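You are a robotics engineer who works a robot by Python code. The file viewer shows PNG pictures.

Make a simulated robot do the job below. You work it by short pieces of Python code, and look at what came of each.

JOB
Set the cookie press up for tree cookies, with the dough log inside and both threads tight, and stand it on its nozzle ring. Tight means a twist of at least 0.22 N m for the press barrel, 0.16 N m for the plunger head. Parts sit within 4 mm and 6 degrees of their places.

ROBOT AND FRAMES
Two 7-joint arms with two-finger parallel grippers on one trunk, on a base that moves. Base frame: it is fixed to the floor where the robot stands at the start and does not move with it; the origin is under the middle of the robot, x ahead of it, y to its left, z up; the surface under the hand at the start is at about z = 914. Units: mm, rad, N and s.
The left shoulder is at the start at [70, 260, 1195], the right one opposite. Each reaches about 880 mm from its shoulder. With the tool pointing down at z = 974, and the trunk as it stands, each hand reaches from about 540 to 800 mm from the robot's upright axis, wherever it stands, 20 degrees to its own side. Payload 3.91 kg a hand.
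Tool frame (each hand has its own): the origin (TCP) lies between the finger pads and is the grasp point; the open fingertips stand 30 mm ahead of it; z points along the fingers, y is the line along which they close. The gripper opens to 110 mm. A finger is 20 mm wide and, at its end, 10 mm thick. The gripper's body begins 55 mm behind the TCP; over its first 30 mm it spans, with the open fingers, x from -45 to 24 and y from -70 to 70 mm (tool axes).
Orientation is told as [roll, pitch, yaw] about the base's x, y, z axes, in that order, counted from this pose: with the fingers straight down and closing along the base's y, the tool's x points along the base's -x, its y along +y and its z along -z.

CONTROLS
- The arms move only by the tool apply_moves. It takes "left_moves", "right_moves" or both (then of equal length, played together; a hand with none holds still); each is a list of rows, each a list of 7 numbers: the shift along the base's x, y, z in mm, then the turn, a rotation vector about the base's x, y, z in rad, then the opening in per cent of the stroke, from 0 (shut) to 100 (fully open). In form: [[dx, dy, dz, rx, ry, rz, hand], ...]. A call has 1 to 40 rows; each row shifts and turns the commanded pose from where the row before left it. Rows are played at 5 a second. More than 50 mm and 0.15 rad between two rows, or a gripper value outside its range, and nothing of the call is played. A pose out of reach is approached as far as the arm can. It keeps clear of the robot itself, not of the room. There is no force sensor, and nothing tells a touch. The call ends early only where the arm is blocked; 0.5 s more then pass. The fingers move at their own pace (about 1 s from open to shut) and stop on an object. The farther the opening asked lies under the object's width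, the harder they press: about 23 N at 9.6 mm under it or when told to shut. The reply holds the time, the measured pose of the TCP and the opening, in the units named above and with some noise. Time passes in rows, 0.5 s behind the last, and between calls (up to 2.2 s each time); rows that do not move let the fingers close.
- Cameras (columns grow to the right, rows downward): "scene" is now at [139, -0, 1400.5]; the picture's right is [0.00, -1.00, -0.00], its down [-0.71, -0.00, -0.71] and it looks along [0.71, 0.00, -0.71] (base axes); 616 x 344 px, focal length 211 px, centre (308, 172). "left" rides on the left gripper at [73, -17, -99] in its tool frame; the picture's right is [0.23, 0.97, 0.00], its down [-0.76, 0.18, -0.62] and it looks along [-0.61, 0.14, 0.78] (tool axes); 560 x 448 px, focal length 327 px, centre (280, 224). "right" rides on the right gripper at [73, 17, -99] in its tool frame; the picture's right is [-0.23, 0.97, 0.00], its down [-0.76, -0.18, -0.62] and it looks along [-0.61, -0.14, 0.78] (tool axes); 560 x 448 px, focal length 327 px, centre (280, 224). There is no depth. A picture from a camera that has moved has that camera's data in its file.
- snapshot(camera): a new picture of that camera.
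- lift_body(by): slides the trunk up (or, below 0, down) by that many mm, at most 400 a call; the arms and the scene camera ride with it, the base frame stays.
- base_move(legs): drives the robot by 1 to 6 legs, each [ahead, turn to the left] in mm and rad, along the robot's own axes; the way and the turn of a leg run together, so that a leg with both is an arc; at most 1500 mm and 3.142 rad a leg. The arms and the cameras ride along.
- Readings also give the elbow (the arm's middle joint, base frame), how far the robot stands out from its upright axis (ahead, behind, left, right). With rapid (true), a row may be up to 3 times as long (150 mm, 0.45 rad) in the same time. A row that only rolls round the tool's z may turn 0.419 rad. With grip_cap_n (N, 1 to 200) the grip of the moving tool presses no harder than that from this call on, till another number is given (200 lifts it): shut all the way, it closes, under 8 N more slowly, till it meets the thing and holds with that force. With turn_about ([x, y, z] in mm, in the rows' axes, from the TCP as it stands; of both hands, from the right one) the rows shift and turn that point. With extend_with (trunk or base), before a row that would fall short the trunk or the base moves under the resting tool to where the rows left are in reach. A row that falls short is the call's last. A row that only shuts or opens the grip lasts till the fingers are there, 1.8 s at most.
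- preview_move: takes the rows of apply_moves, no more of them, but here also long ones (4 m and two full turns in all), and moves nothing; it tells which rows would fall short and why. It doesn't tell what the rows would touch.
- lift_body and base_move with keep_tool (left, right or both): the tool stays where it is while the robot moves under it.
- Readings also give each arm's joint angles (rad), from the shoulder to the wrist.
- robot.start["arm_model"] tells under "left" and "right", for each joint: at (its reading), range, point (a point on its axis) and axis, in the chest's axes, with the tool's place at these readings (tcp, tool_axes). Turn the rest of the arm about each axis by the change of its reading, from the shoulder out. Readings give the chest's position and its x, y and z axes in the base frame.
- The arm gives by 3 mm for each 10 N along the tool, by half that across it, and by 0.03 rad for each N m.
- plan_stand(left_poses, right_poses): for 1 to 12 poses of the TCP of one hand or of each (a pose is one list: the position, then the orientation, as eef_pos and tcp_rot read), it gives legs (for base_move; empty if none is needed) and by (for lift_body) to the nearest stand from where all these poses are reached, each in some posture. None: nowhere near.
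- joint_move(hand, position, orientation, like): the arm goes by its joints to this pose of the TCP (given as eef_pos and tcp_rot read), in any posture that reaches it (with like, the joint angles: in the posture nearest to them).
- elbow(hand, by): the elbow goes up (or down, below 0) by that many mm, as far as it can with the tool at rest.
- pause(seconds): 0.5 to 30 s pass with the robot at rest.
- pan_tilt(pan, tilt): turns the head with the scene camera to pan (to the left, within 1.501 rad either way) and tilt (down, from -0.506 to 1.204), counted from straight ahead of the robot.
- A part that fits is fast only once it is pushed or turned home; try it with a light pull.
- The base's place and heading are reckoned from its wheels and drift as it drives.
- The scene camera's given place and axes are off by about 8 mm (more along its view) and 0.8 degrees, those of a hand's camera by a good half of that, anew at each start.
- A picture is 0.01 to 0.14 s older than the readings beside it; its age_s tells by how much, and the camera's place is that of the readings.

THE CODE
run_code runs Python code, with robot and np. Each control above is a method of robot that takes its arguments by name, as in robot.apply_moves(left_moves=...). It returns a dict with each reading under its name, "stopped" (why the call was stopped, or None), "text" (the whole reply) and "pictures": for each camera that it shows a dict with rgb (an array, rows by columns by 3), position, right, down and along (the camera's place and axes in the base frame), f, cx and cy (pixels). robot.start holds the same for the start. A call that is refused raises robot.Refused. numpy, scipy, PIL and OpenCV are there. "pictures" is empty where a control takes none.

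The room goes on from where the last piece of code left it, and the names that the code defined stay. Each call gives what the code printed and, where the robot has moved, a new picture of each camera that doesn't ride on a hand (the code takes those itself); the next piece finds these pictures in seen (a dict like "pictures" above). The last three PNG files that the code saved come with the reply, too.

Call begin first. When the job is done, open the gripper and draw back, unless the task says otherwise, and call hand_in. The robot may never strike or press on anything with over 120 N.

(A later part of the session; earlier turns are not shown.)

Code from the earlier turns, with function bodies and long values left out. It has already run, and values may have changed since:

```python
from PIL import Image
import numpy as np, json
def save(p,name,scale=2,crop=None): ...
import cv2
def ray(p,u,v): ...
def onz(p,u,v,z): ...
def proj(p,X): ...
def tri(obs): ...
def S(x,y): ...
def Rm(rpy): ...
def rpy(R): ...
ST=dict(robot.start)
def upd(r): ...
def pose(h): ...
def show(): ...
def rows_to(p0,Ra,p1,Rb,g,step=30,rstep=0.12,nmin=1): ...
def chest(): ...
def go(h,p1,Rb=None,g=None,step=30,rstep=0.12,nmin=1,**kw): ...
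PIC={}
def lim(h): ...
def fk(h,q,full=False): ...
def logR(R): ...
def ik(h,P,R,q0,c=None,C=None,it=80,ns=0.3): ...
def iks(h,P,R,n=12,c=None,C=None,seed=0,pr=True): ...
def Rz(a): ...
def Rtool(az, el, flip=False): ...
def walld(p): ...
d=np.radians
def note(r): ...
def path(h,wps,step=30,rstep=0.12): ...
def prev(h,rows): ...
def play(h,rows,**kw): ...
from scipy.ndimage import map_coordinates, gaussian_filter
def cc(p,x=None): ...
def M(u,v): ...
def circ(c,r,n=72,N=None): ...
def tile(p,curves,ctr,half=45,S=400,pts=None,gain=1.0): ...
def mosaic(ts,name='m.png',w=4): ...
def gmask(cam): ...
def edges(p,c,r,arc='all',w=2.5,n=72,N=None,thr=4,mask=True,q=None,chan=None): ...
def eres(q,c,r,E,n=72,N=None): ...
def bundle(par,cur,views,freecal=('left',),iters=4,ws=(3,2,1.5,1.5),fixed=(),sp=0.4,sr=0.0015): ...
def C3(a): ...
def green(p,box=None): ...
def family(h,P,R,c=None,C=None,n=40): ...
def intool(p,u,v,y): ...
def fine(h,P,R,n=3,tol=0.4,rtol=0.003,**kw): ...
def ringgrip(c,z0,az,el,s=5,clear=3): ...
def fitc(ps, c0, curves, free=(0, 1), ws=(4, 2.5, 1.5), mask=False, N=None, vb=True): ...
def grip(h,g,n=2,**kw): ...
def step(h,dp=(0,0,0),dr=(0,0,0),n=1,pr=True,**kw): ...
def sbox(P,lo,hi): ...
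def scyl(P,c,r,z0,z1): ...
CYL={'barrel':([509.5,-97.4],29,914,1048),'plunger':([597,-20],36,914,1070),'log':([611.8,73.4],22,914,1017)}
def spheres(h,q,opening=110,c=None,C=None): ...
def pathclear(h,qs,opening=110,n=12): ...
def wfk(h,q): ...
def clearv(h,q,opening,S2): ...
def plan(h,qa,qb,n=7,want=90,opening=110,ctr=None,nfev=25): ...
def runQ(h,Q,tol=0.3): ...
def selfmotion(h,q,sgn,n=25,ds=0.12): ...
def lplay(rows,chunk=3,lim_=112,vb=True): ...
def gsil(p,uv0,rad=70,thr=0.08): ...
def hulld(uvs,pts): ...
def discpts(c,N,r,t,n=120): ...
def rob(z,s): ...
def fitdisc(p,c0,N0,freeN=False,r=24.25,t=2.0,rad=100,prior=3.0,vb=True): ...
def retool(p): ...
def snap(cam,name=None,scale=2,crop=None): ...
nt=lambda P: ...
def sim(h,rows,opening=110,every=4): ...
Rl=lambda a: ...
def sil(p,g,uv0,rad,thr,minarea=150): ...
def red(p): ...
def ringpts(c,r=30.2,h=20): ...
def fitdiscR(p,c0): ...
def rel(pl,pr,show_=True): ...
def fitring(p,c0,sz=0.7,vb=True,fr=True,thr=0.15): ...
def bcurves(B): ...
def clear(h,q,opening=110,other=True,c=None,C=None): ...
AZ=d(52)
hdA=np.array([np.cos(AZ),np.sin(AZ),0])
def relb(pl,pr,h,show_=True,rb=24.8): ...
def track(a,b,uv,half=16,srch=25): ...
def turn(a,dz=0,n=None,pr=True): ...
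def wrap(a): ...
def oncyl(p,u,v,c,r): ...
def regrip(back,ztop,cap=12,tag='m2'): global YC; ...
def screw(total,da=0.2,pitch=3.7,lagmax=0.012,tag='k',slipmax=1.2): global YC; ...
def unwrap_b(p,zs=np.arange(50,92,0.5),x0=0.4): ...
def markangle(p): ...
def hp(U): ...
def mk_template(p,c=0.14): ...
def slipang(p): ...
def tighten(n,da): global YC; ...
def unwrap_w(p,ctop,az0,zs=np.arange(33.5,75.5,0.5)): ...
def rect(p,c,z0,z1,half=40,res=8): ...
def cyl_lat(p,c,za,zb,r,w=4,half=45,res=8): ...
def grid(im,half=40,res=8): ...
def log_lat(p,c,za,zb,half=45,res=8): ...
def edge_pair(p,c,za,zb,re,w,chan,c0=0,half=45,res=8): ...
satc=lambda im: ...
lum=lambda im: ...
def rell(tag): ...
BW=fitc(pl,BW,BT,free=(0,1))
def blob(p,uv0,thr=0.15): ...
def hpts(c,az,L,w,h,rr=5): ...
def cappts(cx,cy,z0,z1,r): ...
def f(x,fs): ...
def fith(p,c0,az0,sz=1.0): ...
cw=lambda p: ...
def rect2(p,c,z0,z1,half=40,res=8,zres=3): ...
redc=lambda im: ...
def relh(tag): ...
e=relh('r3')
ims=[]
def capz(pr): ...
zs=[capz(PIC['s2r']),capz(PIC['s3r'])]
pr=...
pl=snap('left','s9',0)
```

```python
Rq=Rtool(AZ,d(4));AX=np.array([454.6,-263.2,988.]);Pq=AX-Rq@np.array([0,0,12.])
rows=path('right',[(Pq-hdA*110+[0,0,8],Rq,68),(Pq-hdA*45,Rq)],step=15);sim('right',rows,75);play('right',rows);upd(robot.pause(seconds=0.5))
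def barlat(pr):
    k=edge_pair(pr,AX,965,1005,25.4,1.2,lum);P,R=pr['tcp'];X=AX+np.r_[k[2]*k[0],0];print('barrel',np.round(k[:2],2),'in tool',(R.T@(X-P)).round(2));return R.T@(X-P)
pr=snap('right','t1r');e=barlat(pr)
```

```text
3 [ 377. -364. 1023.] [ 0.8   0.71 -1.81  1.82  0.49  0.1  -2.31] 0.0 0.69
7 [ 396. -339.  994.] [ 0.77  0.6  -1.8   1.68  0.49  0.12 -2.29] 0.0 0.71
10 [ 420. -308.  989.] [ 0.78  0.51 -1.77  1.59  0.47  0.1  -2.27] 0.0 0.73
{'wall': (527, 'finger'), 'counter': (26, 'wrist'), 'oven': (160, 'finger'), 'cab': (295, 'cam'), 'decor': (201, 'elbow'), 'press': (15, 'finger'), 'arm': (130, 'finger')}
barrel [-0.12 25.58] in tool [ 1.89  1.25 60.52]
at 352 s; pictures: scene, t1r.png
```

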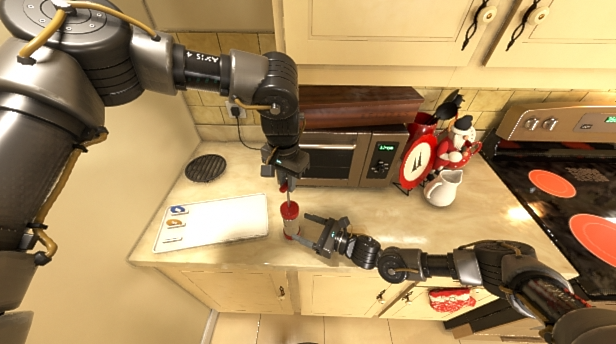

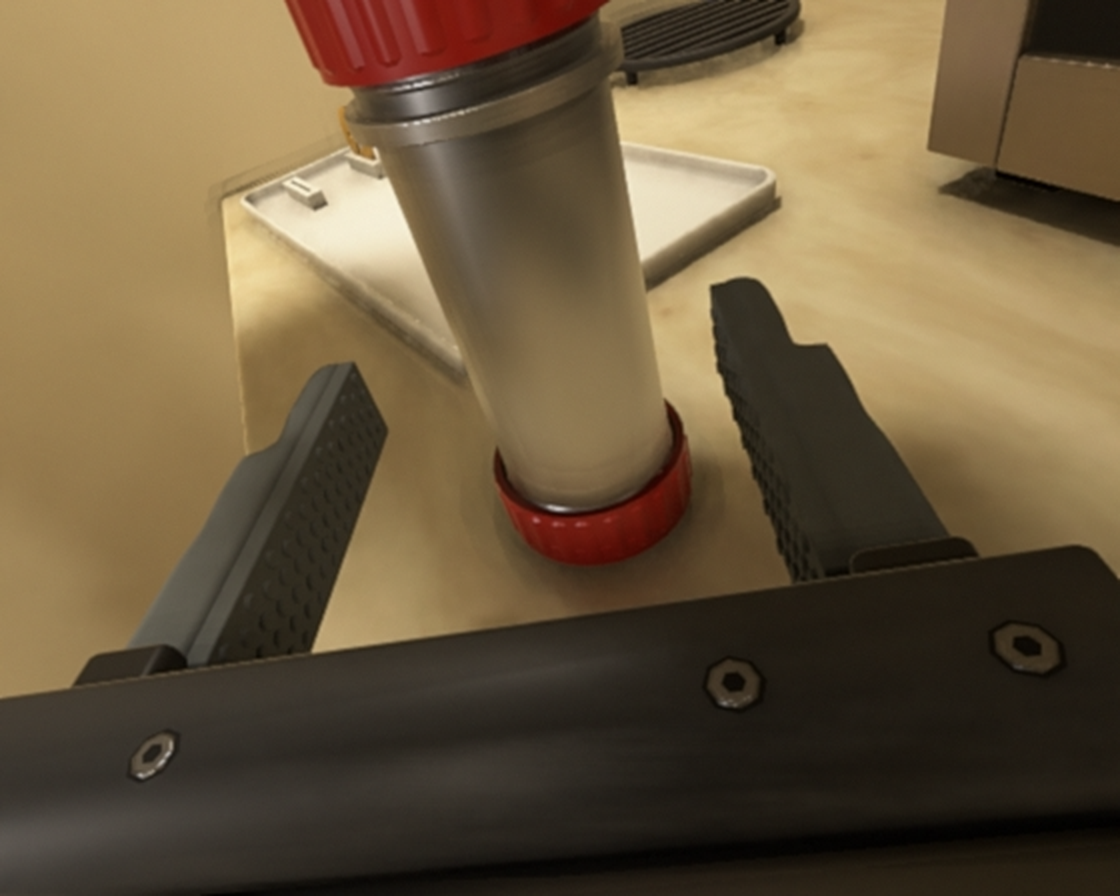

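```python
P,R=pr['tcp'];step('right',hdA*46+R[:,1]*1.2+[0,0,10],n=6);upd(robot.pause(seconds=0.5));AX[2]=1000
def barlat(pr):
    k=edge_pair(pr,AX,990,1015,25.8,1.2,lum);P,R=pr['tcp'];X=AX+np.r_[k[2]*k[0],0];print('barrel',np.round(k[:2],2),'in tool',(R.T@(X-P)).round(2));return R.T@(X-P)
pr=snap('right','t2r',0);e=barlat(pr)
if 0.7<abs(e[1])<4: step('right',R[:,1]*e[1]*0.8);upd(robot.pause(seconds=0.5));pr=snap('right','t2r',0);e=barlat(pr)
grip('right',50,2);pr=snap('right','t3r');e=barlat(pr)
```

```text
right [445.9, -274.2, 998.2] [-0.02, 1.498, -2.25] 74.6
barrel [ 0.62 26.98] in tool [ 3.04 -1.07 13.52]
right [445.8, -274.3, 998.1] [-0.023, 1.501, -2.255] 74.6
barrel [ 0.62 26.98] in tool [ 3.04 -1.06 13.65]
right opening 55.6 [444.9, -275.2, 1000.2]
barrel [-1.38 25.98] in tool [ 2.4  -0.06 13.43]
at 356 s; pictures: scene, t3r.png
```

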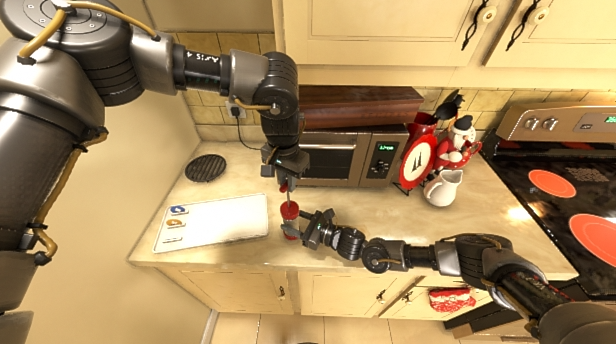

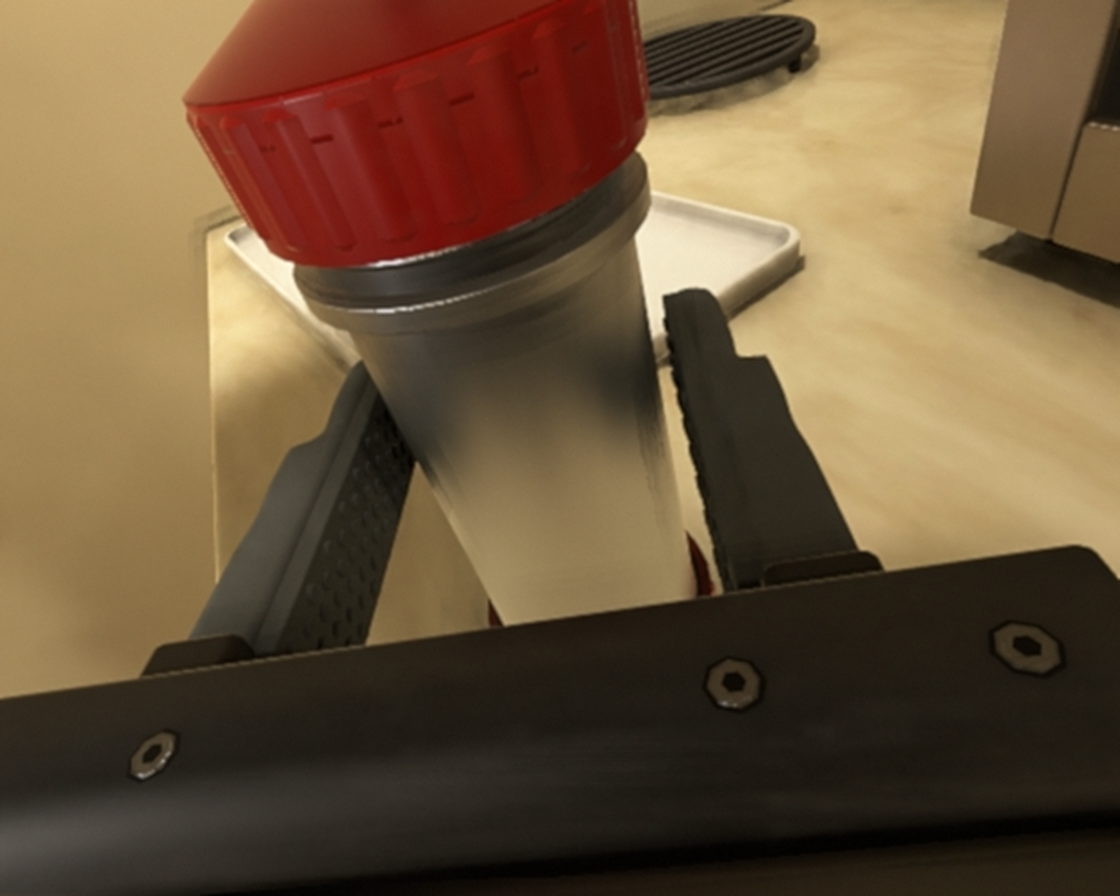

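```python
grip('right',0,2,grip_cap_n=200);upd(robot.pause(seconds=0.5));RQ0=pose('right')[1];u0r=snap('right','u0r',0);u0=snap('left','u0',0)
YC=ST['left_tcp_rot'][2]-0.001;print(YC,ST['left_eef_pos']);LOG2=[]
def gap(pr):
    c=AX.copy();v=AX[:2]-cc(pr)['position'][:2];c[:2]-=v/np.linalg.norm(v)*29
    im=rect2(pr,c,1025,1055,4,4,16).astype(float);s=np.median(redc(im),1);z=np.arange(1055,1025,-1/16);g=np.gradient(gaussian_filter(s,2));return round(float(z[np.argmin(g)]),2)
def screwh(total,da=0.3,pitch=3.8,lagmax=0.011,ecc=(1.0,0.2,0)):
    global YC
    for i in range(int(round(total/da))):
        if ST['left_joint angles'][6]-da<-2.9: print('wrist end');return 'end'
        off=Rm([0,0,YC])@np.array(ecc);dp=off-Rz(-da)@off+[0,0,-pitch*da/2/np.pi]
        r=step('left',dp,(0,0,-da),n=max(1,int(np.ceil(da/0.1-1e-6))),pr=False);YC-=da
        lag=wrap(ST['left_tcp_rot'][2]-YC);k=len(LOG2);pr=snap('right','v%dr'%k,0);pl=snap('left','v%d'%k,0);rz=logR(pose('right')[1]@RQ0.T)*1000
        LOG2.append((YC,lag,rz[2]))
        print(k,'yaw %.2f lag %.4f open %.1f cap z %.2f'%(YC,lag,ST['left_opening'],gap(pr)),ST['left_eef_pos'],'R',rz.round(1),ST['right_opening'])
        if r['stopped'] or abs(lag)>lagmax or ST['left_opening']>17.8: return 'lag'
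    return 'ok'
def showh():
    k=len(LOG2)-1;Image.fromarray(np.hstack([u0r['rgb'][:330,60:400],PIC['v%dr'%k]['rgb'][:330,60:400],PIC['v%d'%k]['rgb'][:330,130:430]])).resize((1764,594),Image.LANCZOS).save('m.png')
print(gap(u0r));print(screwh(2.4));showh()
```

```text
right opening 48.9 [445.0, -275.3, 1000.2]
-0.754 [455.1, -264.8, 1186.8]
1044.75
0 yaw -1.05 lag 0.0070 open 17.2 cap z 1045.12 [454.4, -266.2, 1185.9] R [ 0.2 -4.7  0.1] 48.9
1 yaw -1.35 lag 0.0050 open 17.2 cap z 1045.38 [455.2, -264.0, 1186.6] R [-1.  -2.9  0.1] 48.9
2 yaw -1.65 lag 0.0020 open 17.2 cap z 1045.06 [453.8, -265.4, 1186.0] R [ 1.8 -4.2 -0.9] 48.9
3 yaw -1.95 lag 0.0040 open 17.2 cap z 1045.94 [454.0, -265.0, 1185.9] R [ 3.  -2.7  2. ] 48.9
4 yaw -2.25 lag 0.0060 open 17.2 cap z 1045.56 [453.4, -265.1, 1185.7] R [ 3.4 -2.2 -2. ] 48.9
5 yaw -2.55 lag 0.0060 open 17.2 cap z 1045.81 [454.3, -262.8, 1185.8] R [ 0.   1.6 -2. ] 48.9
6 yaw -2.85 lag 0.0080 open 17.2 cap z 1045.12 [454.0, -262.6, 1185.6] R [ 3.8 -1.7 -1. ] 48.5
7 yaw -3.15 lag 0.0058 open 17.2 cap z 1045.00 [454.4, -262.3, 1185.4] R [ 3.5 -3.6 -4. ] 48.5
ok
at 366 s; pictures: scene, m.png
```

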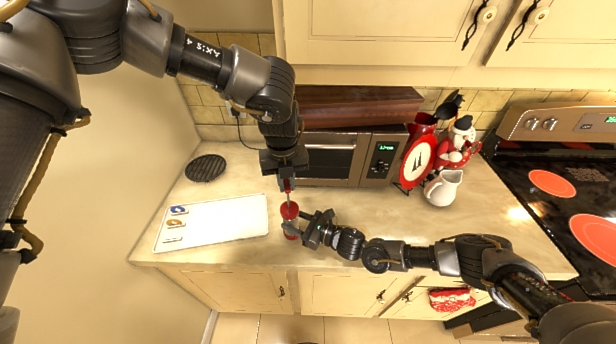

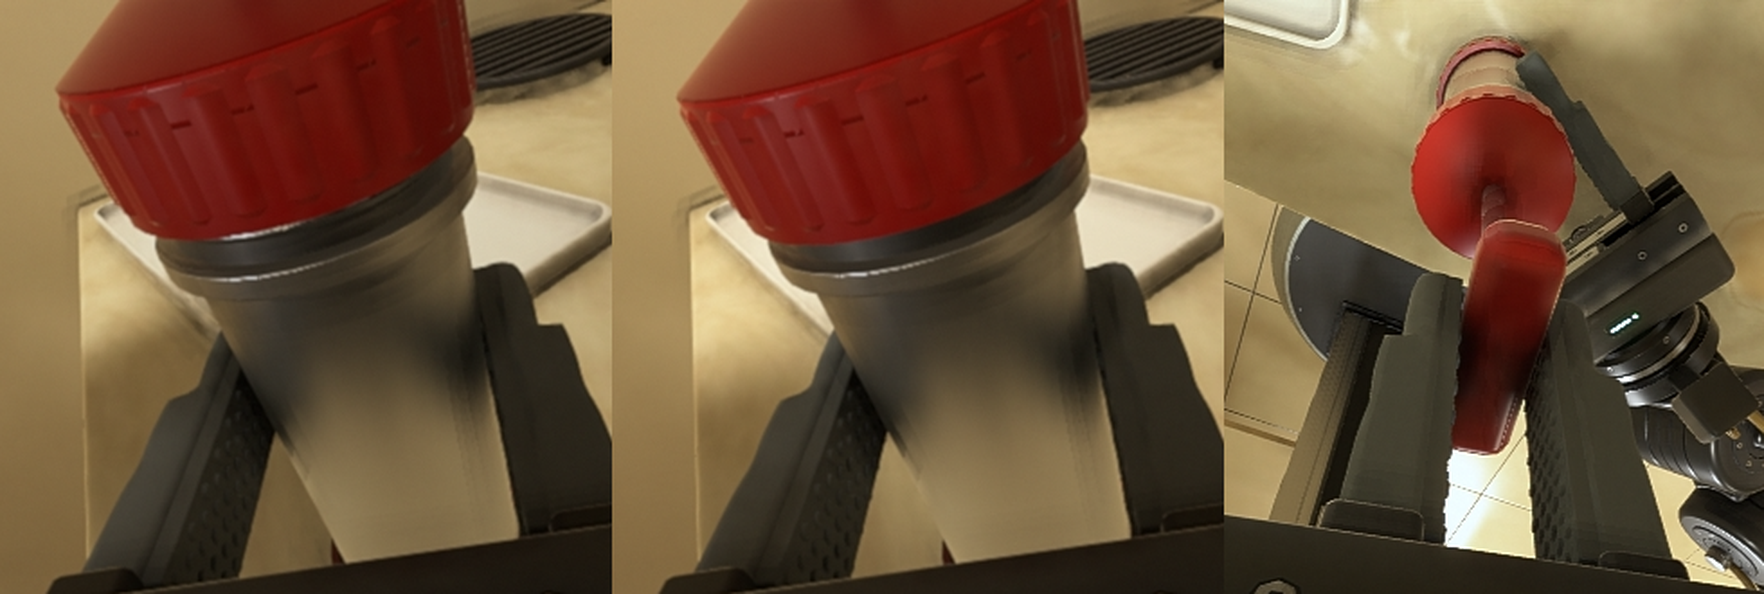

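```python
def gap(pr):
    p=dict(u0r);p['rgb']=pr['rgb'];c=AX.copy();v=AX[:2]-cc(p)['position'][:2];c[:2]-=v/np.linalg.norm(v)*29
    im=rect2(p,c,1025,1055,4,4,16).astype(float);s=np.median(redc(im),1);z=np.arange(1055,1025,-1/16);g=np.gradient(gaussian_filter(s,2));return round(float(z[np.argmin(g)]),2)
print([gap(u0r)]+[gap(PIC['v%dr'%k]) for k in range(8)])
print(screwh(3.3));showh()
```

```text
[1044.75, 1044.56, 1044.44, 1044.31, 1044.12, 1043.94, 1043.81, 1043.75, 1043.62]
8 yaw -3.45 lag 0.0098 open 17.2 cap z 1043.50 [453.7, -264.0, 1184.6] R [ 6.1 -2.1 -3.1] 48.5
9 yaw -3.75 lag 0.0058 open 17.2 cap z 1043.19 [452.8, -261.7, 1184.4] R [ 4.3 -7.5 -2.9] 48.8
10 yaw -4.05 lag 0.0028 open 17.2 cap z 1042.94 [455.5, -260.8, 1183.7] R [ 5.  -1.8 -2.1] 48.8
11 yaw -4.35 lag 0.0078 open 17.2 cap z 1042.62 [454.4, -263.1, 1184.1] R [ 8.1 -4.3 -5.1] 48.8
12 yaw -4.65 lag 0.0048 open 17.2 cap z 1042.44 [455.1, -261.4, 1184.1] R [ 3.  -2.7 -7. ] 48.8
13 yaw -4.95 lag 0.0018 open 17.2 cap z 1042.25 [455.6, -262.4, 1184.9] R [ 3.8 -3.2 -7. ] 48.8
14 yaw -5.25 lag 0.0078 open 17.2 cap z 1042.06 [456.9, -262.5, 1183.0] R [ 4. -3. -3.] 48.8
15 yaw -5.55 lag 0.0028 open 17.2 cap z 1041.75 [456.4, -262.7, 1182.7] R [ 3.  -6.  -3.9] 48.8
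16 yaw -5.85 lag 0.0048 open 17.2 cap z 1041.62 [456.4, -262.8, 1182.5] R [ 0.4 -6.1  0.2] 48.5
17 yaw -6.15 lag 0.0008 open 17.2 cap z 1041.38 [456.9, -263.3, 1181.7] R [ 2.4 -6.8 -0.9] 48.5
wrist end
end
at 375 s; pictures: scene, m.png
```

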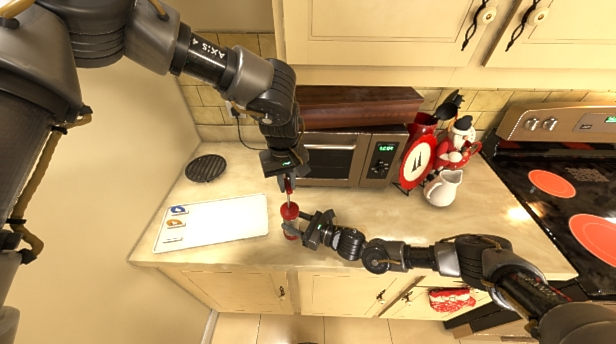

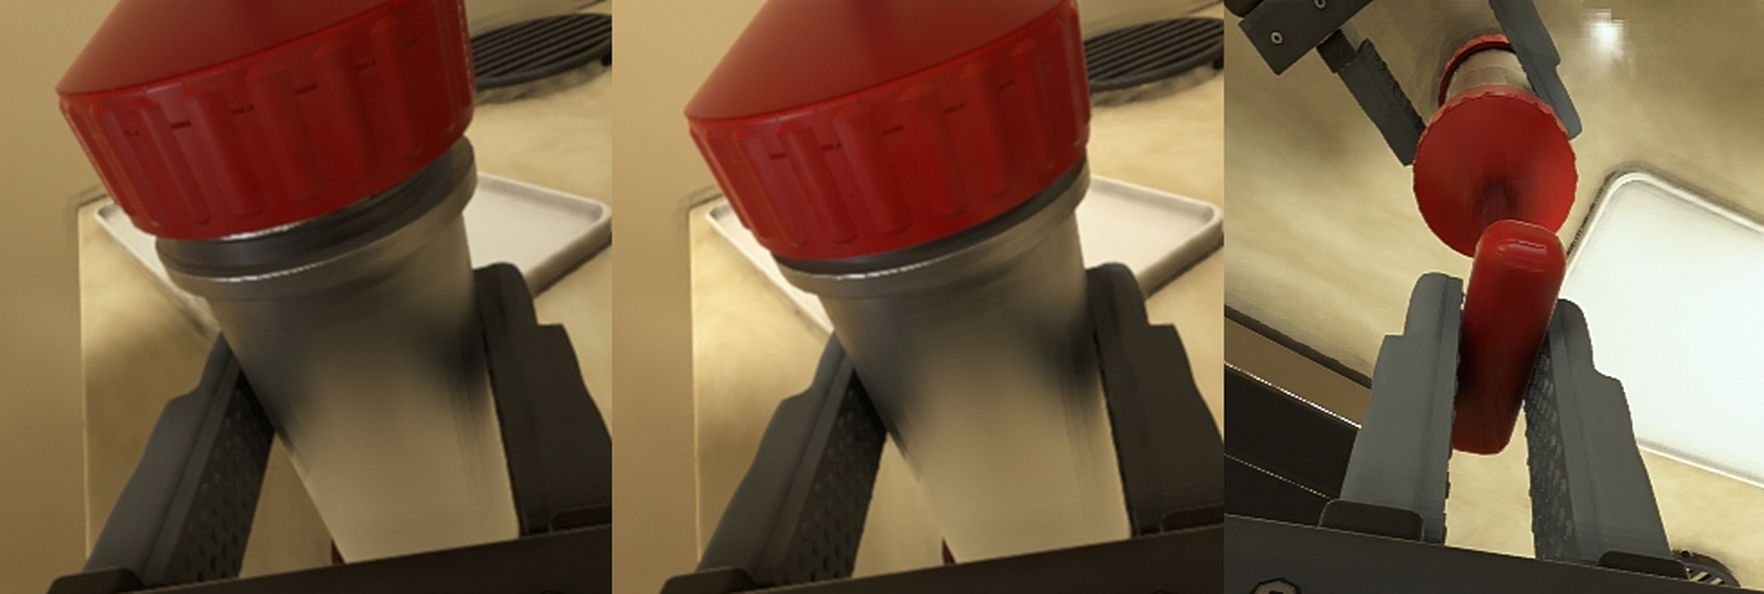

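```python
def regriph(tag):
    global YC
    grip('left',75,2);step('left',(0,0,1.0),pr=False)
    r=upd(robot.apply_moves(left_moves=[[0,0,0,0,0,np.pi/22,75]]*22));note(r);YC+=np.pi
    grip('left',30,2)
    for i in range(3):
        upd(robot.pause(seconds=0.5));p=snap('left',tag+'a',0);P,R=p['tcp'];c,az=fith(p,P+R@np.array([0,0,15.]),YC,sz=2.0);e=R.T@(c-P)-np.array([0.0,0,15])
        ct=fitc(p,P+R@np.array([e[0]+1,e[1],122+e[2]]),[(0,29.3,'all')],free=(0,1),ws=(4,2.5,1.5),vb=False);print('cap in tool',(R.T@(ct-P)).round(2),'az diff',round(wrap(az-YC),3))
        if np.abs(e[:2]).max()<0.9: break
        step('left',R@(e*[.75,.75,0]),n=2)
    grip('left',0,2);p=snap('left',tag,0);print('lag',wrap(ST['left_tcp_rot'][2]-YC),ST['left_joint angles']);return p
p=regriph('w1')
print(screwh(3.0,ecc=(0.4,0,0)));showh()
```

```text
left opening 83.0 [457.2, -264.4, 1181.8]
left opening 32.9 [455.7, -263.5, 1181.0]
handle [ 452.29 -263.01 1168.12] -172.6 in tool [-4.21  0.49 13.4 ]
cap in tool [ -2.53  -0.19 120.39] az diff -0.0
left [452.7, -265.3, 1181.3] [0.004, 0.001, -3.007] 32.9
handle [ 450.59 -263.88 1166.72] -172.1 in tool [-2.04 -0.64 14.73]
cap in tool [  0.76  -1.66 121.73] az diff 0.008
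left [453.4, -263.6, 1181.2] [0.004, 0.001, -3.007] 32.9
handle [ 451.57 -264.22 1166.79] -173.1 in tool [-0.99  0.99 14.39]
cap in tool [  1.19  -0.35 121.38] az diff -0.009
left [451.2, -263.4, 1182.0] [0.004, 0.001, -3.007] 32.9
left opening 17.3 [451.2, -263.4, 1181.9]
lag 0.005407346410204905 [1.93, 0.106, -1.946, 1.67, -1.197, 0.323, 0.326]
18 yaw -3.31 lag 0.0022 open 17.3 cap z 1041.12 [451.2, -263.7, 1181.8] R [ 4.8 -5.2 -6. ] 48.5
19 yaw -3.61 lag 0.0032 open 17.3 cap z 1040.75 [452.0, -264.8, 1182.8] R [ 9.6 -2.6 -3.1] 48.5
20 yaw -3.91 lag 0.0082 open 17.3 cap z 1040.50 [452.3, -262.7, 1181.8] R [ 4.  -2.9 -7. ] 48.5
21 yaw -4.21 lag 0.0002 open 17.3 cap z 1040.19 [452.0, -262.6, 1181.7] R [ 5.7 -5.7 -1. ] 48.5
22 yaw -4.51 lag 0.0022 open 17.3 cap z 1039.88 [452.1, -262.6, 1181.6] R [ 4.1 -6.2  0.1] 48.5
23 yaw -4.81 lag 0.0012 open 17.3 cap z 1039.50 [451.7, -263.5, 1182.3] R [ 4.7 -6.9 -1.9] 48.4
24 yaw -5.11 lag 0.0032 open 17.3 cap z 1039.12 [451.9, -263.6, 1181.4] R [ 0.5 -7.8 -2.8] 48.4
25 yaw -5.41 lag 0.0042 open 17.3 cap z 1038.81 [452.2, -264.1, 1181.2] R [-1.2 -6.7 -0.8] 48.3
26 yaw -5.71 lag 0.0052 open 17.3 cap z 1038.44 [452.5, -266.2, 1180.5] R [ 0.4 -7.9 -0.8] 48.4
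27 yaw -6.01 lag 0.0012 open 17.2 cap z 1038.25 [451.7, -266.3, 1180.4] R [ -0.7 -11.5  -0.7] 48.4
ok
at 397 s; pictures: scene, m.png
```

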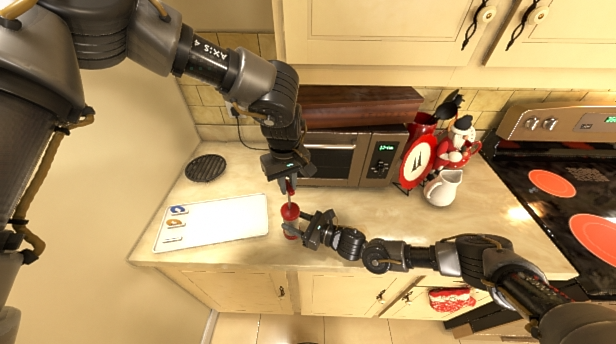

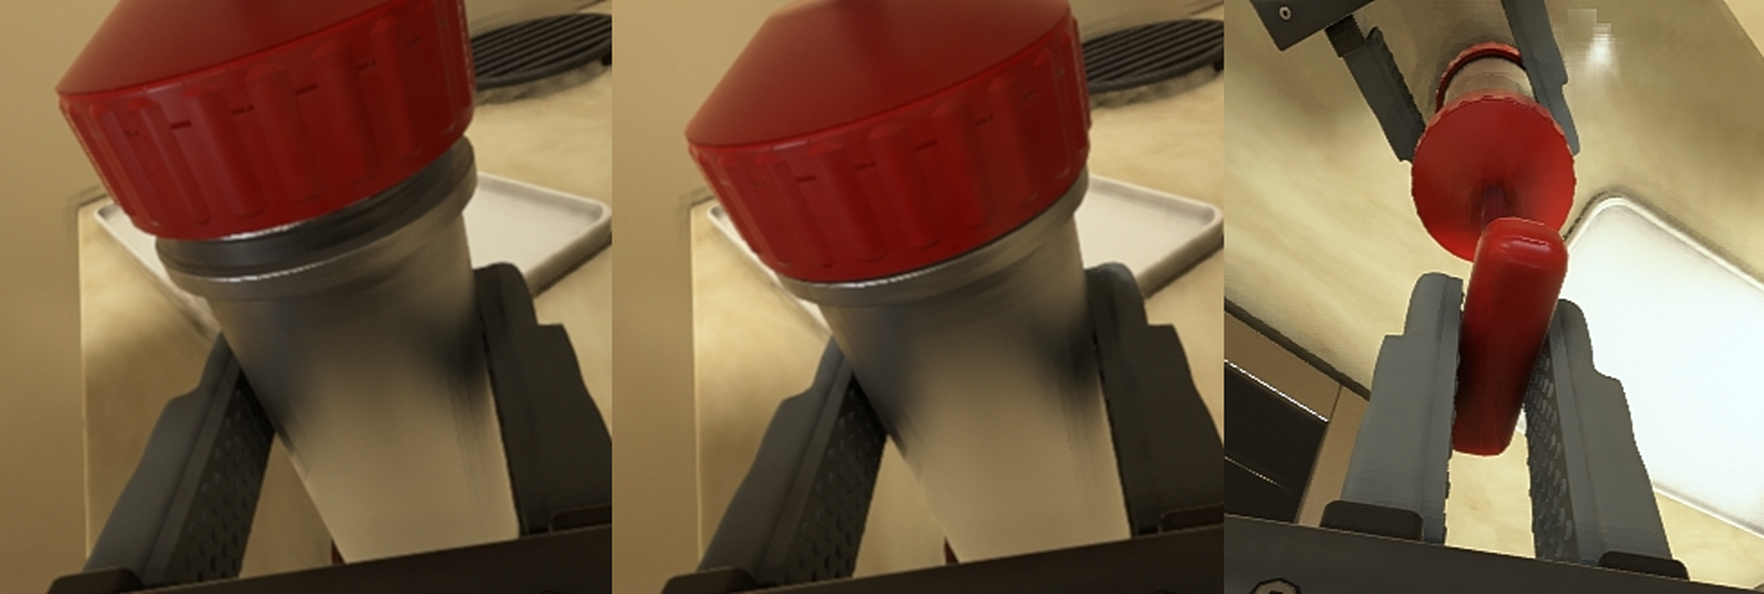

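```python
p=regriph('w2');RQ0=pose('right')[1]
print(screwh(2.4,da=0.1,ecc=(0.4,0,0),lagmax=0.010));showh()
```

```text
left opening 82.2 [451.9, -263.8, 1179.2]
left opening 32.9 [452.8, -265.3, 1179.4]
handle [ 461.67 -261.64 1165.81] -164.6 in tool [10.25 -0.25 14.68]
cap in tool [ 10.92  -0.96 121.68] az diff -0.002
left [459.5, -262.5, 1179.6] [0.002, -0.006, -2.867] 32.9
handle [ 466.39 -261.93 1165.12] -164.8 in tool [ 6.76  0.22 14.51]
cap in tool [  8.09   0.05 121.51] az diff -0.006
left [464.4, -262.3, 1178.0] [0.002, -0.006, -2.867] 32.9
handle [ 452.51 -264.92 1165.82] -165.5 in tool [-13.57  -0.16  13.2 ]
cap in tool [-11.13  -0.51 120.2 ] az diff -0.017
left [454.0, -263.7, 1179.1] [0.002, -0.004, -2.868] 32.9
left opening 17.8 [454.1, -263.8, 1178.8]
lag 0.003814692820410137 [1.909, 0.108, -1.932, 1.649, -1.22, 0.312, 0.443]
28 yaw -2.97 lag 0.0058 open 17.8 cap z 1039.19 [454.4, -263.9, 1178.8] R [-0.4  1.1 -3. ] 48.1
29 yaw -3.07 lag 0.0058 open 17.8 cap z 1039.12 [454.5, -264.0, 1178.7] R [ 0.6  0.7 -1. ] 48.1
30 yaw -3.17 lag 0.0066 open 17.8 cap z 1039.12 [454.7, -265.4, 1179.7] R [ 0.8  1.1 -1. ] 48.1
31 yaw -3.27 lag 0.0056 open 17.8 cap z 1039.06 [455.1, -263.6, 1178.5] R [-2.9  1.1 -1. ] 48.1
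32 yaw -3.37 lag 0.0036 open 17.8 cap z 1039.06 [453.9, -263.8, 1178.9] R [-0.1 -5.3  1.1] 48.1
33 yaw -3.47 lag 0.0046 open 17.8 cap z 1039.00 [454.3, -264.1, 1178.5] R [-2.1 -3.  -2.9] 48.1
34 yaw -3.57 lag 0.0036 open 17.8 cap z 1039.00 [454.2, -264.5, 1178.0] R [-1.5 -5.6 -1.8] 48.1
35 yaw -3.67 lag 0.0096 open 17.8 cap z 1038.94 [453.7, -264.5, 1178.0] R [-2.6 -5.6 -3.8] 48.1
36 yaw -3.77 lag 0.0126 open 17.8 cap z 1038.88 [453.7, -264.6, 1178.0] R [-3.1 -4.4 -5.8] 48.1
lag
at 416 s; pictures: scene, m.png
```

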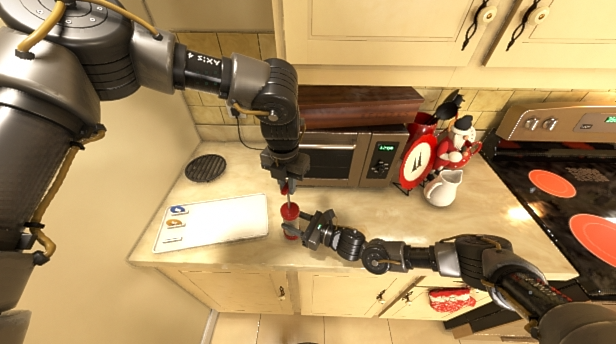

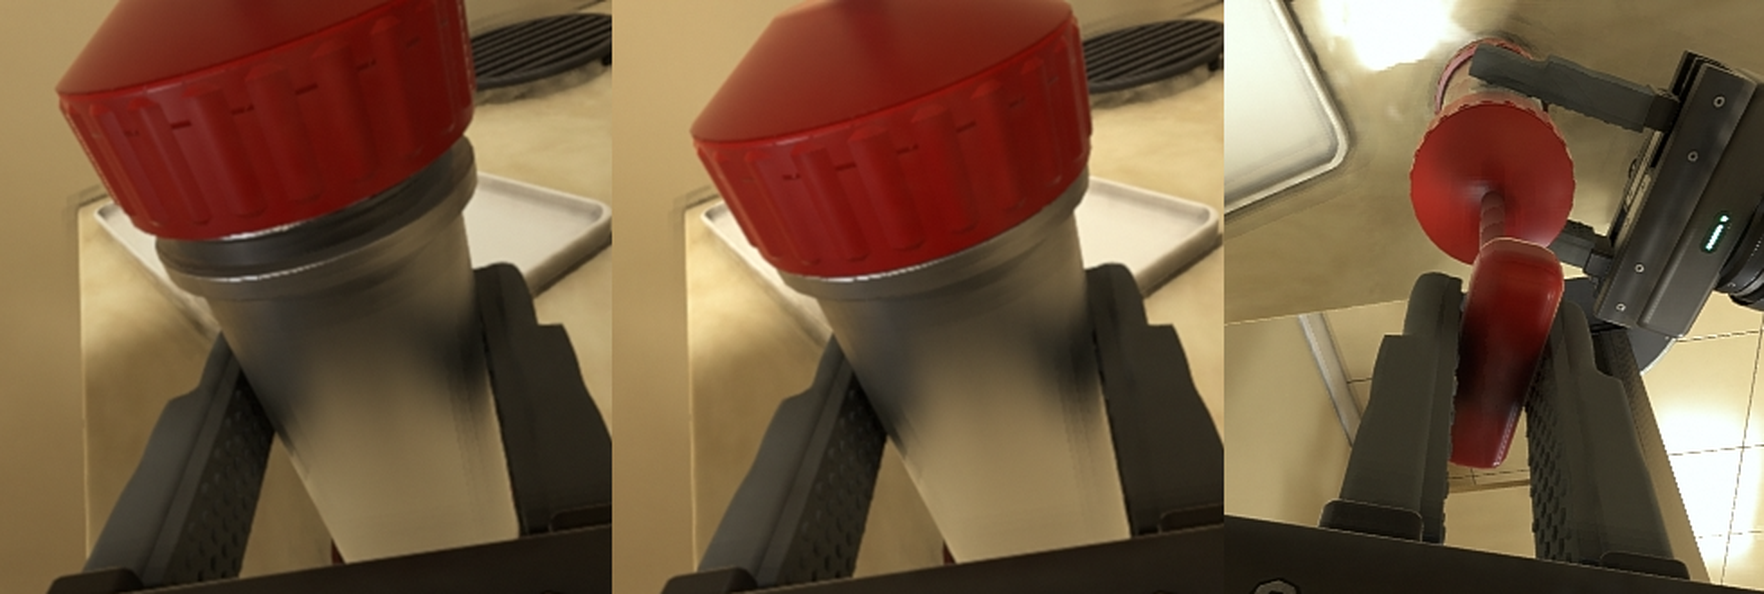

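```python
print('free lag',np.mean([l[1] for l in LOG2[:35]]).round(4),np.std([l[1] for l in LOG2[:35]]).round(4))
for i in range(6):
    screwh(0.025,da=0.025,pitch=0,ecc=(-2.5,0,0),lagmax=0.03);k=len(LOG2)-1
    print('    ribs moved',track(PIC['v36r'],PIC['v%dr'%k],(245,105),22,14),'handle',track(PIC['v36'],PIC['v%d'%k],(295,140),16,8)[0].round(1))
    if LOG2[-1][1]>0.0175 or ST['left_opening']>19: break
showh()
```

```text
free lag 0.0046 0.0023
37 yaw -3.80 lag 0.0096 open 17.8 cap z 1038.88 [454.5, -264.8, 1177.8] R [-1.9 -2.6 -8.9] 48.1
    ribs moved (array([-3.312,  1.312]), 0.844795823097229) handle [0.1 0.1]
38 yaw -3.82 lag 0.0126 open 17.8 cap z 1038.88 [454.2, -264.8, 1177.8] R [-2.3 -3.1 -7.9] 48.1
    ribs moved (array([-5.562,  2.062]), 0.7517587542533875) handle [0.1 0.1]
39 yaw -3.85 lag 0.0086 open 17.8 cap z 1038.94 [454.5, -264.1, 1178.0] R [-3.  -2.4 -7.9] 48.1
    ribs moved (array([-8.812,  3.312]), 0.6149517893791199) handle [0.1 0.1]
40 yaw -3.87 lag 0.0126 open 17.8 cap z 1039.00 [453.8, -262.7, 1178.4] R [-2.8 -3.9 -9.8] 48.1
    ribs moved (array([-11.812,   3.438]), 0.5407098531723022) handle [0.1 0.1]
41 yaw -3.90 lag 0.0106 open 17.8 cap z 1039.00 [453.4, -263.1, 1178.2] R [-2.3 -5.1 -8.8] 48.1
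    ribs moved (array([-14.312,   4.562]), 0.519342303276062) handle [-0.1  0.1]
42 yaw -3.92 lag 0.0146 open 17.8 cap z 1039.06 [454.0, -264.3, 1179.5] R [ -2.8  -2.2 -13.9] 48.1
    ribs moved (array([14.312, -0.312]), 0.5480372309684753) handle [-0.4  0.1]
at 419 s; pictures: scene, m.png
```

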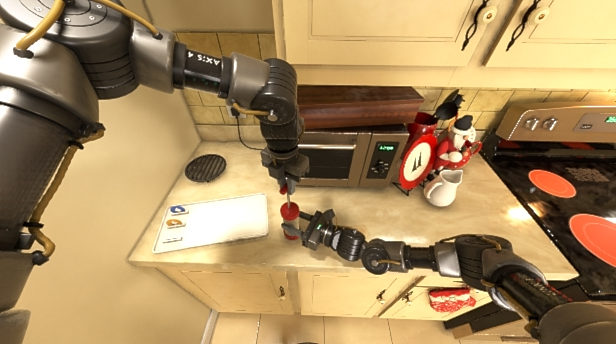

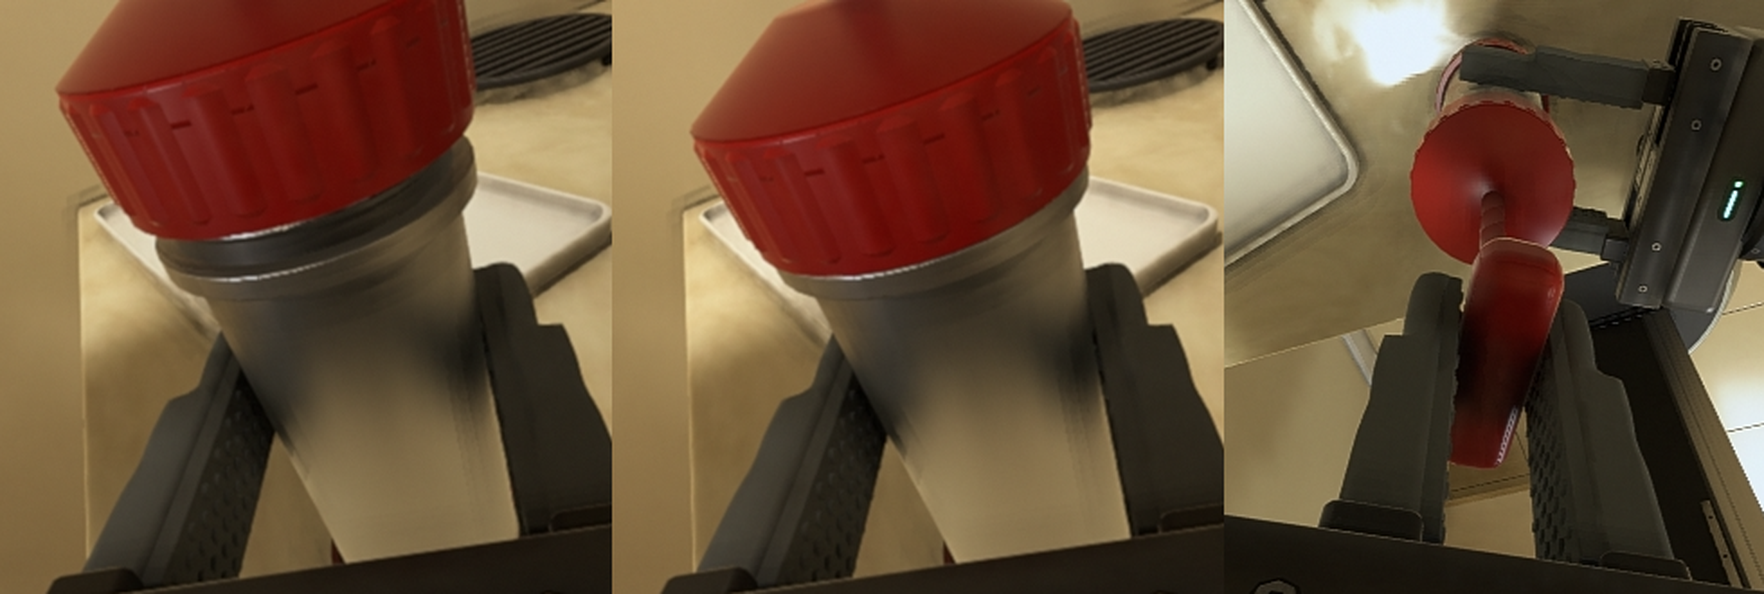

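```python
for i in range(5):
    screwh(0.025,da=0.025,pitch=0,ecc=(-2.5,0,0),lagmax=0.03);k=len(LOG2)-1
    print('    ribs moved',track(PIC['v%dr'%(k-1)],PIC['v%dr'%k],(245,105),22,7),'handle',track(PIC['v36'],PIC['v%d'%k],(295,140),16,8)[0].round(1))
    if (LOG2[-1][1]>0.017 and LOG2[-2][1]>0.015) or ST['left_opening']>19: break
showh()
```

```text
43 yaw -3.95 lag 0.0116 open 17.8 cap z 1039.06 [453.8, -264.3, 1179.5] R [-3.1 -2.5 -9.9] 48.1
    ribs moved (array([-2.438,  1.062]), 0.9000552892684937) handle [-0.4  0.1]
44 yaw -3.97 lag 0.0146 open 17.8 cap z 1039.00 [453.5, -264.3, 1179.5] R [ -2.7  -3.7 -11.8] 48.1
    ribs moved (array([-2.438,  1.438]), 0.8753931522369385) handle [-0.3  0.1]
45 yaw -4.00 lag 0.0126 open 17.8 cap z 1038.94 [453.6, -264.7, 1178.1] R [ 0.4 -2.8 -9.9] 48.1
    ribs moved (array([-3.562,  1.562]), 0.816087007522583) handle [-0.4  0.1]
46 yaw -4.02 lag 0.0166 open 17.8 cap z 1038.88 [453.4, -264.7, 1178.1] R [  0.2  -3.1 -13.9] 48.1
    ribs moved (array([-2.188,  1.188]), 0.8631985187530518) handle [-0.4  0.1]
47 yaw -4.05 lag 0.0226 open 17.9 cap z 1038.88 [453.7, -264.8, 1178.1] R [ -2.7  -0.2 -14.9] 48.2
    ribs moved (array([-0.938,  0.438]), 0.8326704502105713) handle [-0.4  0.1]
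at 422 s; pictures: scene, m.png
```

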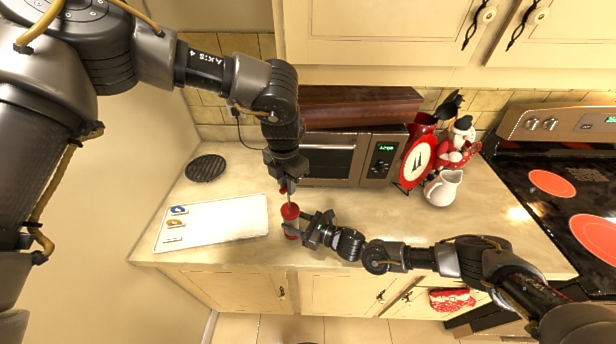

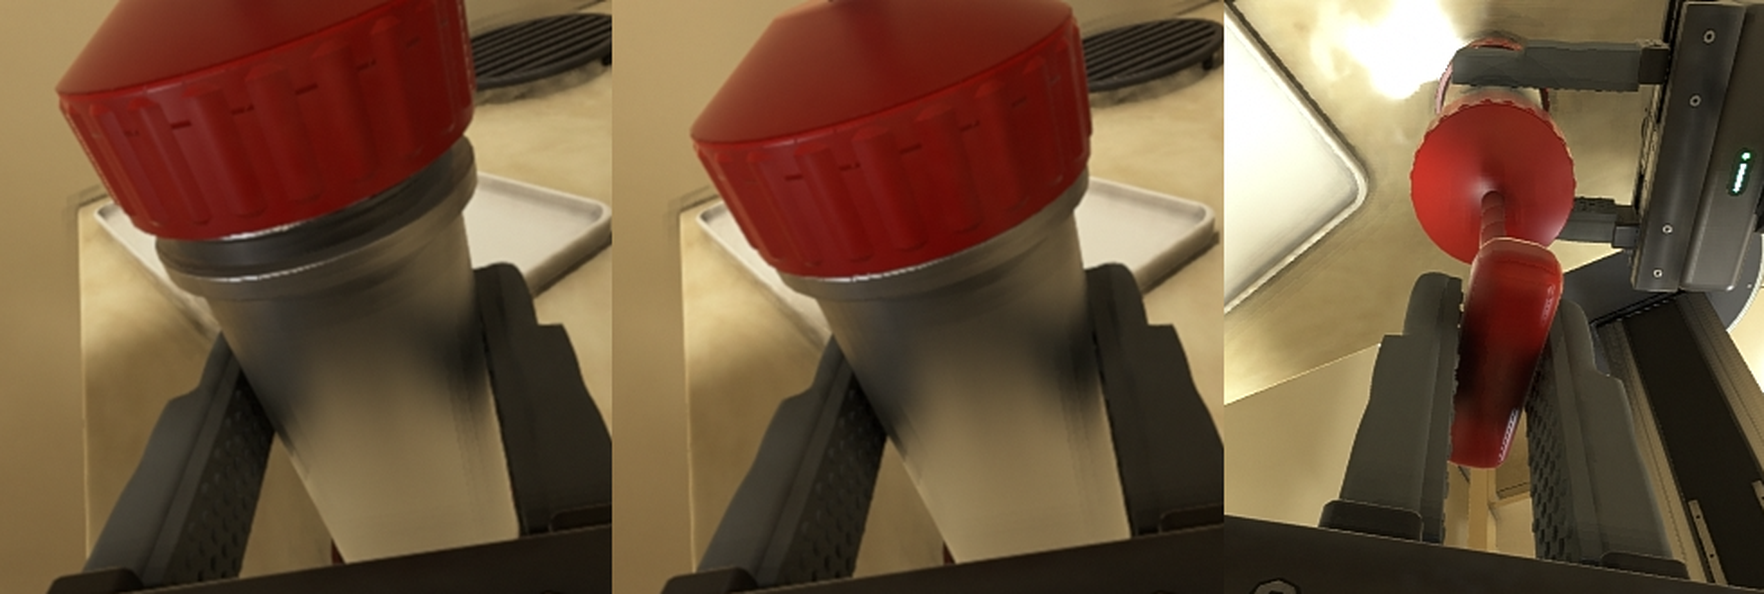

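```python
grip('left',45,3);upd(robot.pause(seconds=1));x1=snap('right','x1r',0)
print('lag after release',round(wrap(ST['left_tcp_rot'][2]-YC),4),'R',(logR(pose('right')[1]@RQ0.T)*1000).round(1),'ribs',track(PIC['v47r'],x1,(245,105),22,7),'cap z',gap(x1))
step('left',(0,0,50),n=4)
rows=path('left',[([420,-150,1300],Rm([0,0,-2.6])),([440,-40,1330],Rm([0,0,-1.8]),100)],step=20);CYL['press']=(AX,30,914,1180);sim('left',rows,110,4)
```

```text
left opening 49.7 [452.5, -263.9, 1179.1]
lag after release 0.0066 R [-0.2 -0.3 -3. ] ribs (array([0.188, 0.062]), 0.8596934080123901) cap z 1038.81
left [453.1, -266.6, 1229.7] [-0.002, -0.002, 2.244] 49.7
3 [ 442. -228. 1253.] [ 2.14  0.18 -2.    1.8  -1.14  0.47 -0.19] 0.0 0.33
7 [ 431. -189. 1277.] [ 2.2   0.29 -1.98  1.91 -1.16  0.49  0.3 ] 0.0 0.3
11 [ 420. -150. 1300.] [ 2.27  0.39 -1.98  2.01 -1.18  0.53  0.77] 0.0 0.29
15 [ 431.  -87. 1317.] [ 2.36  0.53 -2.06  2.04 -1.21  0.57  1.08] 0.0 0.25
18 [ 440.  -40. 1330.] [ 2.43  0.62 -2.14  2.03 -1.25  0.59  1.29] 0.0 0.21
{'wall': (42, 'elbow'), 'counter': (290, 'finger'), 'oven': (104, 'cam'), 'cab': (85, 'cam'), 'decor': (449, 'body'), 'press': (35, 'finger'), 'arm': (105, 'finger')}
at 426 s; pictures: scene
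```

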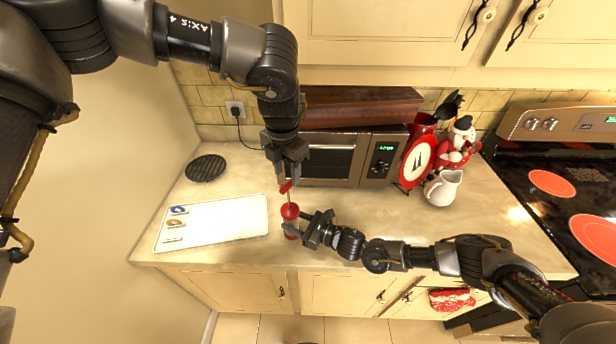

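```python
rows=path('left',[([435,-200,1290],Rm([0,0,-3.0])),([420,-110,1330],Rm([0,0,-2.0]),100)],step=20);sim('left',rows,110,20);lplay(rows,chunk=6)
z0=ST['right_eef_pos'][2];CYL.pop('press')
step('right',(0,0,28),n=7);y1=snap('right','y1r',0);print('slip in grip',gap(y1))
P,R=pose('right');rows=path('right',[(P+[535-454.6,-90+263.2,0],R)],step=9);sim('right',rows,48,30)
r=play('right',[r_[:3]+[0,0,0,r_[6]] for r_ in rows]);upd(robot.pause(seconds=0.5));show()
sc4=snap('scene','y2s',6,(150,150,310,260));pl=snap('left','y2')
```

```text
17 [ 420. -110. 1330.] [ 2.37  0.47 -2.03  2.04 -1.2   0.6   1.29] 0.0 0.26
{'wall': (90, 'elbow'), 'counter': (291, 'finger'), 'oven': (103, 'cam'), 'cab': (84, 'cam'), 'decor': (447, 'body'), 'press': (36, 'finger'), 'arm': (105, 'finger')}
[442.6, -219.3, 1267.9] [2.14, 0.222, -1.941, 1.808, -1.206, 0.48, 0.005] [387.0, 16.6, 1584.9] 266
[432.4, -166.8, 1302.0] [2.22, 0.36, -1.918, 1.927, -1.255, 0.529, 0.653] [371.6, 71.5, 1604.0] 216
[420.5, -105.9, 1327.0] [2.374, 0.489, -2.021, 2.053, -1.21, 0.592, 1.288] [335.2, 127.4, 1632.7] 170
right [445.2, -273.8, 1027.3] [0.033, 1.502, -2.202] 48.0
slip in grip 1038.81
21 [ 526. -101. 1027.] [ 0.86 -0.06 -1.68  1.08  0.33  0.01 -2.17] 0.0 0.34
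{'wall': (307, 'finger'), 'counter': (64, 'wrist'), 'oven': (126, 'body'), 'cab': (254, 'cam'), 'decor': (176, 'elbow'), 'arm': (164, 'cam')}
left [421.3, -104.7, 1326.8] [0.006, -0.001, -2.001] open 109.6 q [2.372, 0.489, -2.021, 2.051, -1.21, 0.592, 1.286] elb [336.0, 122.5, 1632.8]
right [527.8, -99.2, 1027.2] [0.027, 1.501, -2.204] open 48.0 q [0.857, -0.068, -1.672, 1.065, 0.33, 0.023, -2.166] elb [241.3, -484.5, 1142.9]
t 438.8 chest [-61.2, -212.5, 1392.6] base [-59.2, -213.8, -0.204] out [599.0, 284.0, 489.0, 323.0]
at 439 s; pictures: scene, y2s.png, y2.png
```

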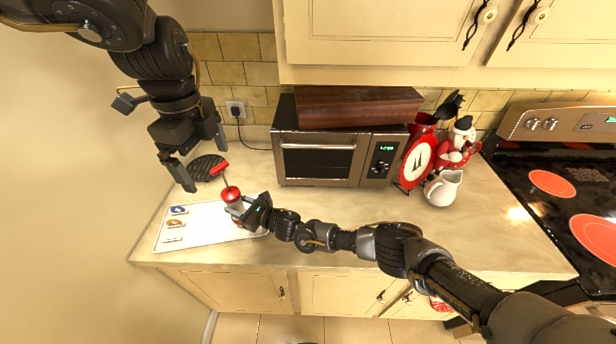

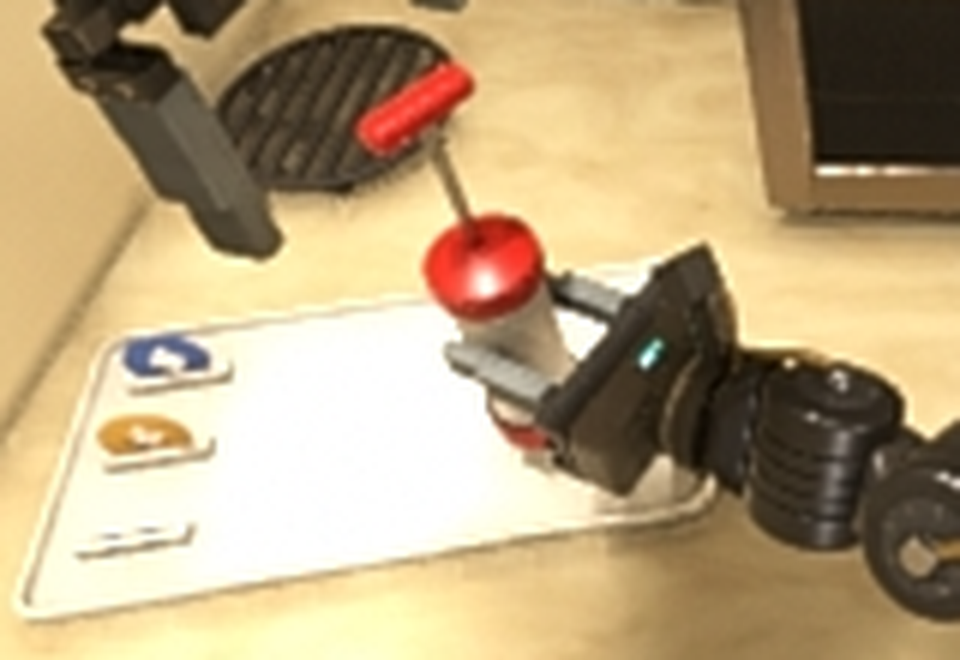

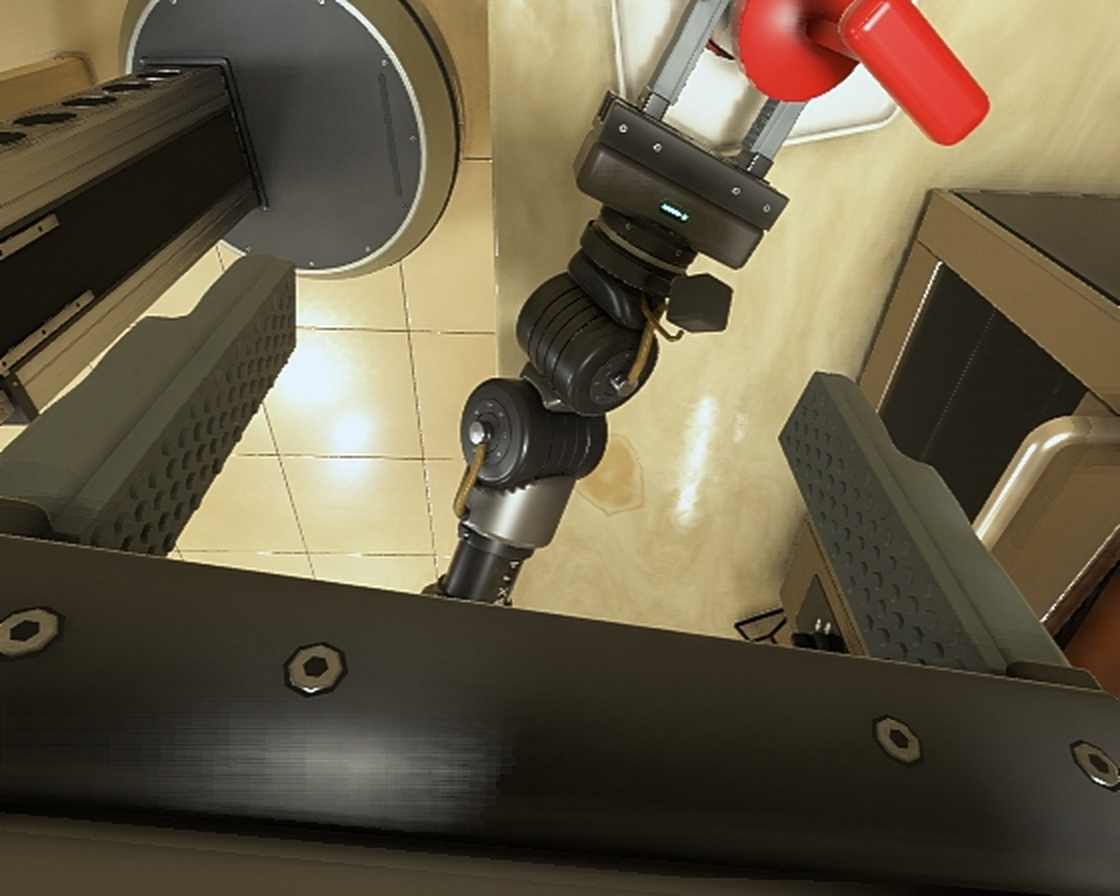

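```python
print(z0);step('right',(0,0,-19),n=8);zs=[ST['right_eef_pos'][2]]
for i in range(6):
    step('right',(0,0,-1.5));zs.append(ST['right_eef_pos'][2])
    if (len(zs)>2 and zs[-3]-zs[-1]<1.0) or zs[-1]<z0+1.5: break
print(zs);pr=snap('right','y3r')
```

```text
999.5
right [525.1, -101.8, 1007.0] [0.034, 1.504, -2.198] 48.0
right [526.3, -100.2, 1005.6] [0.029, 1.501, -2.203] 48.0
right [527.2, -100.7, 1004.5] [0.031, 1.502, -2.201] 48.0
right [526.2, -100.3, 1003.4] [0.033, 1.503, -2.201] 48.0
right [526.1, -100.4, 1003.3] [0.029, 1.503, -2.204] 48.0
right [525.9, -100.5, 1003.3] [0.037, 1.508, -2.195] 48.0
[1007.0, 1005.6, 1004.5, 1003.4, 1003.3, 1003.3]
at 443 s; pictures: scene, y3r.png
```

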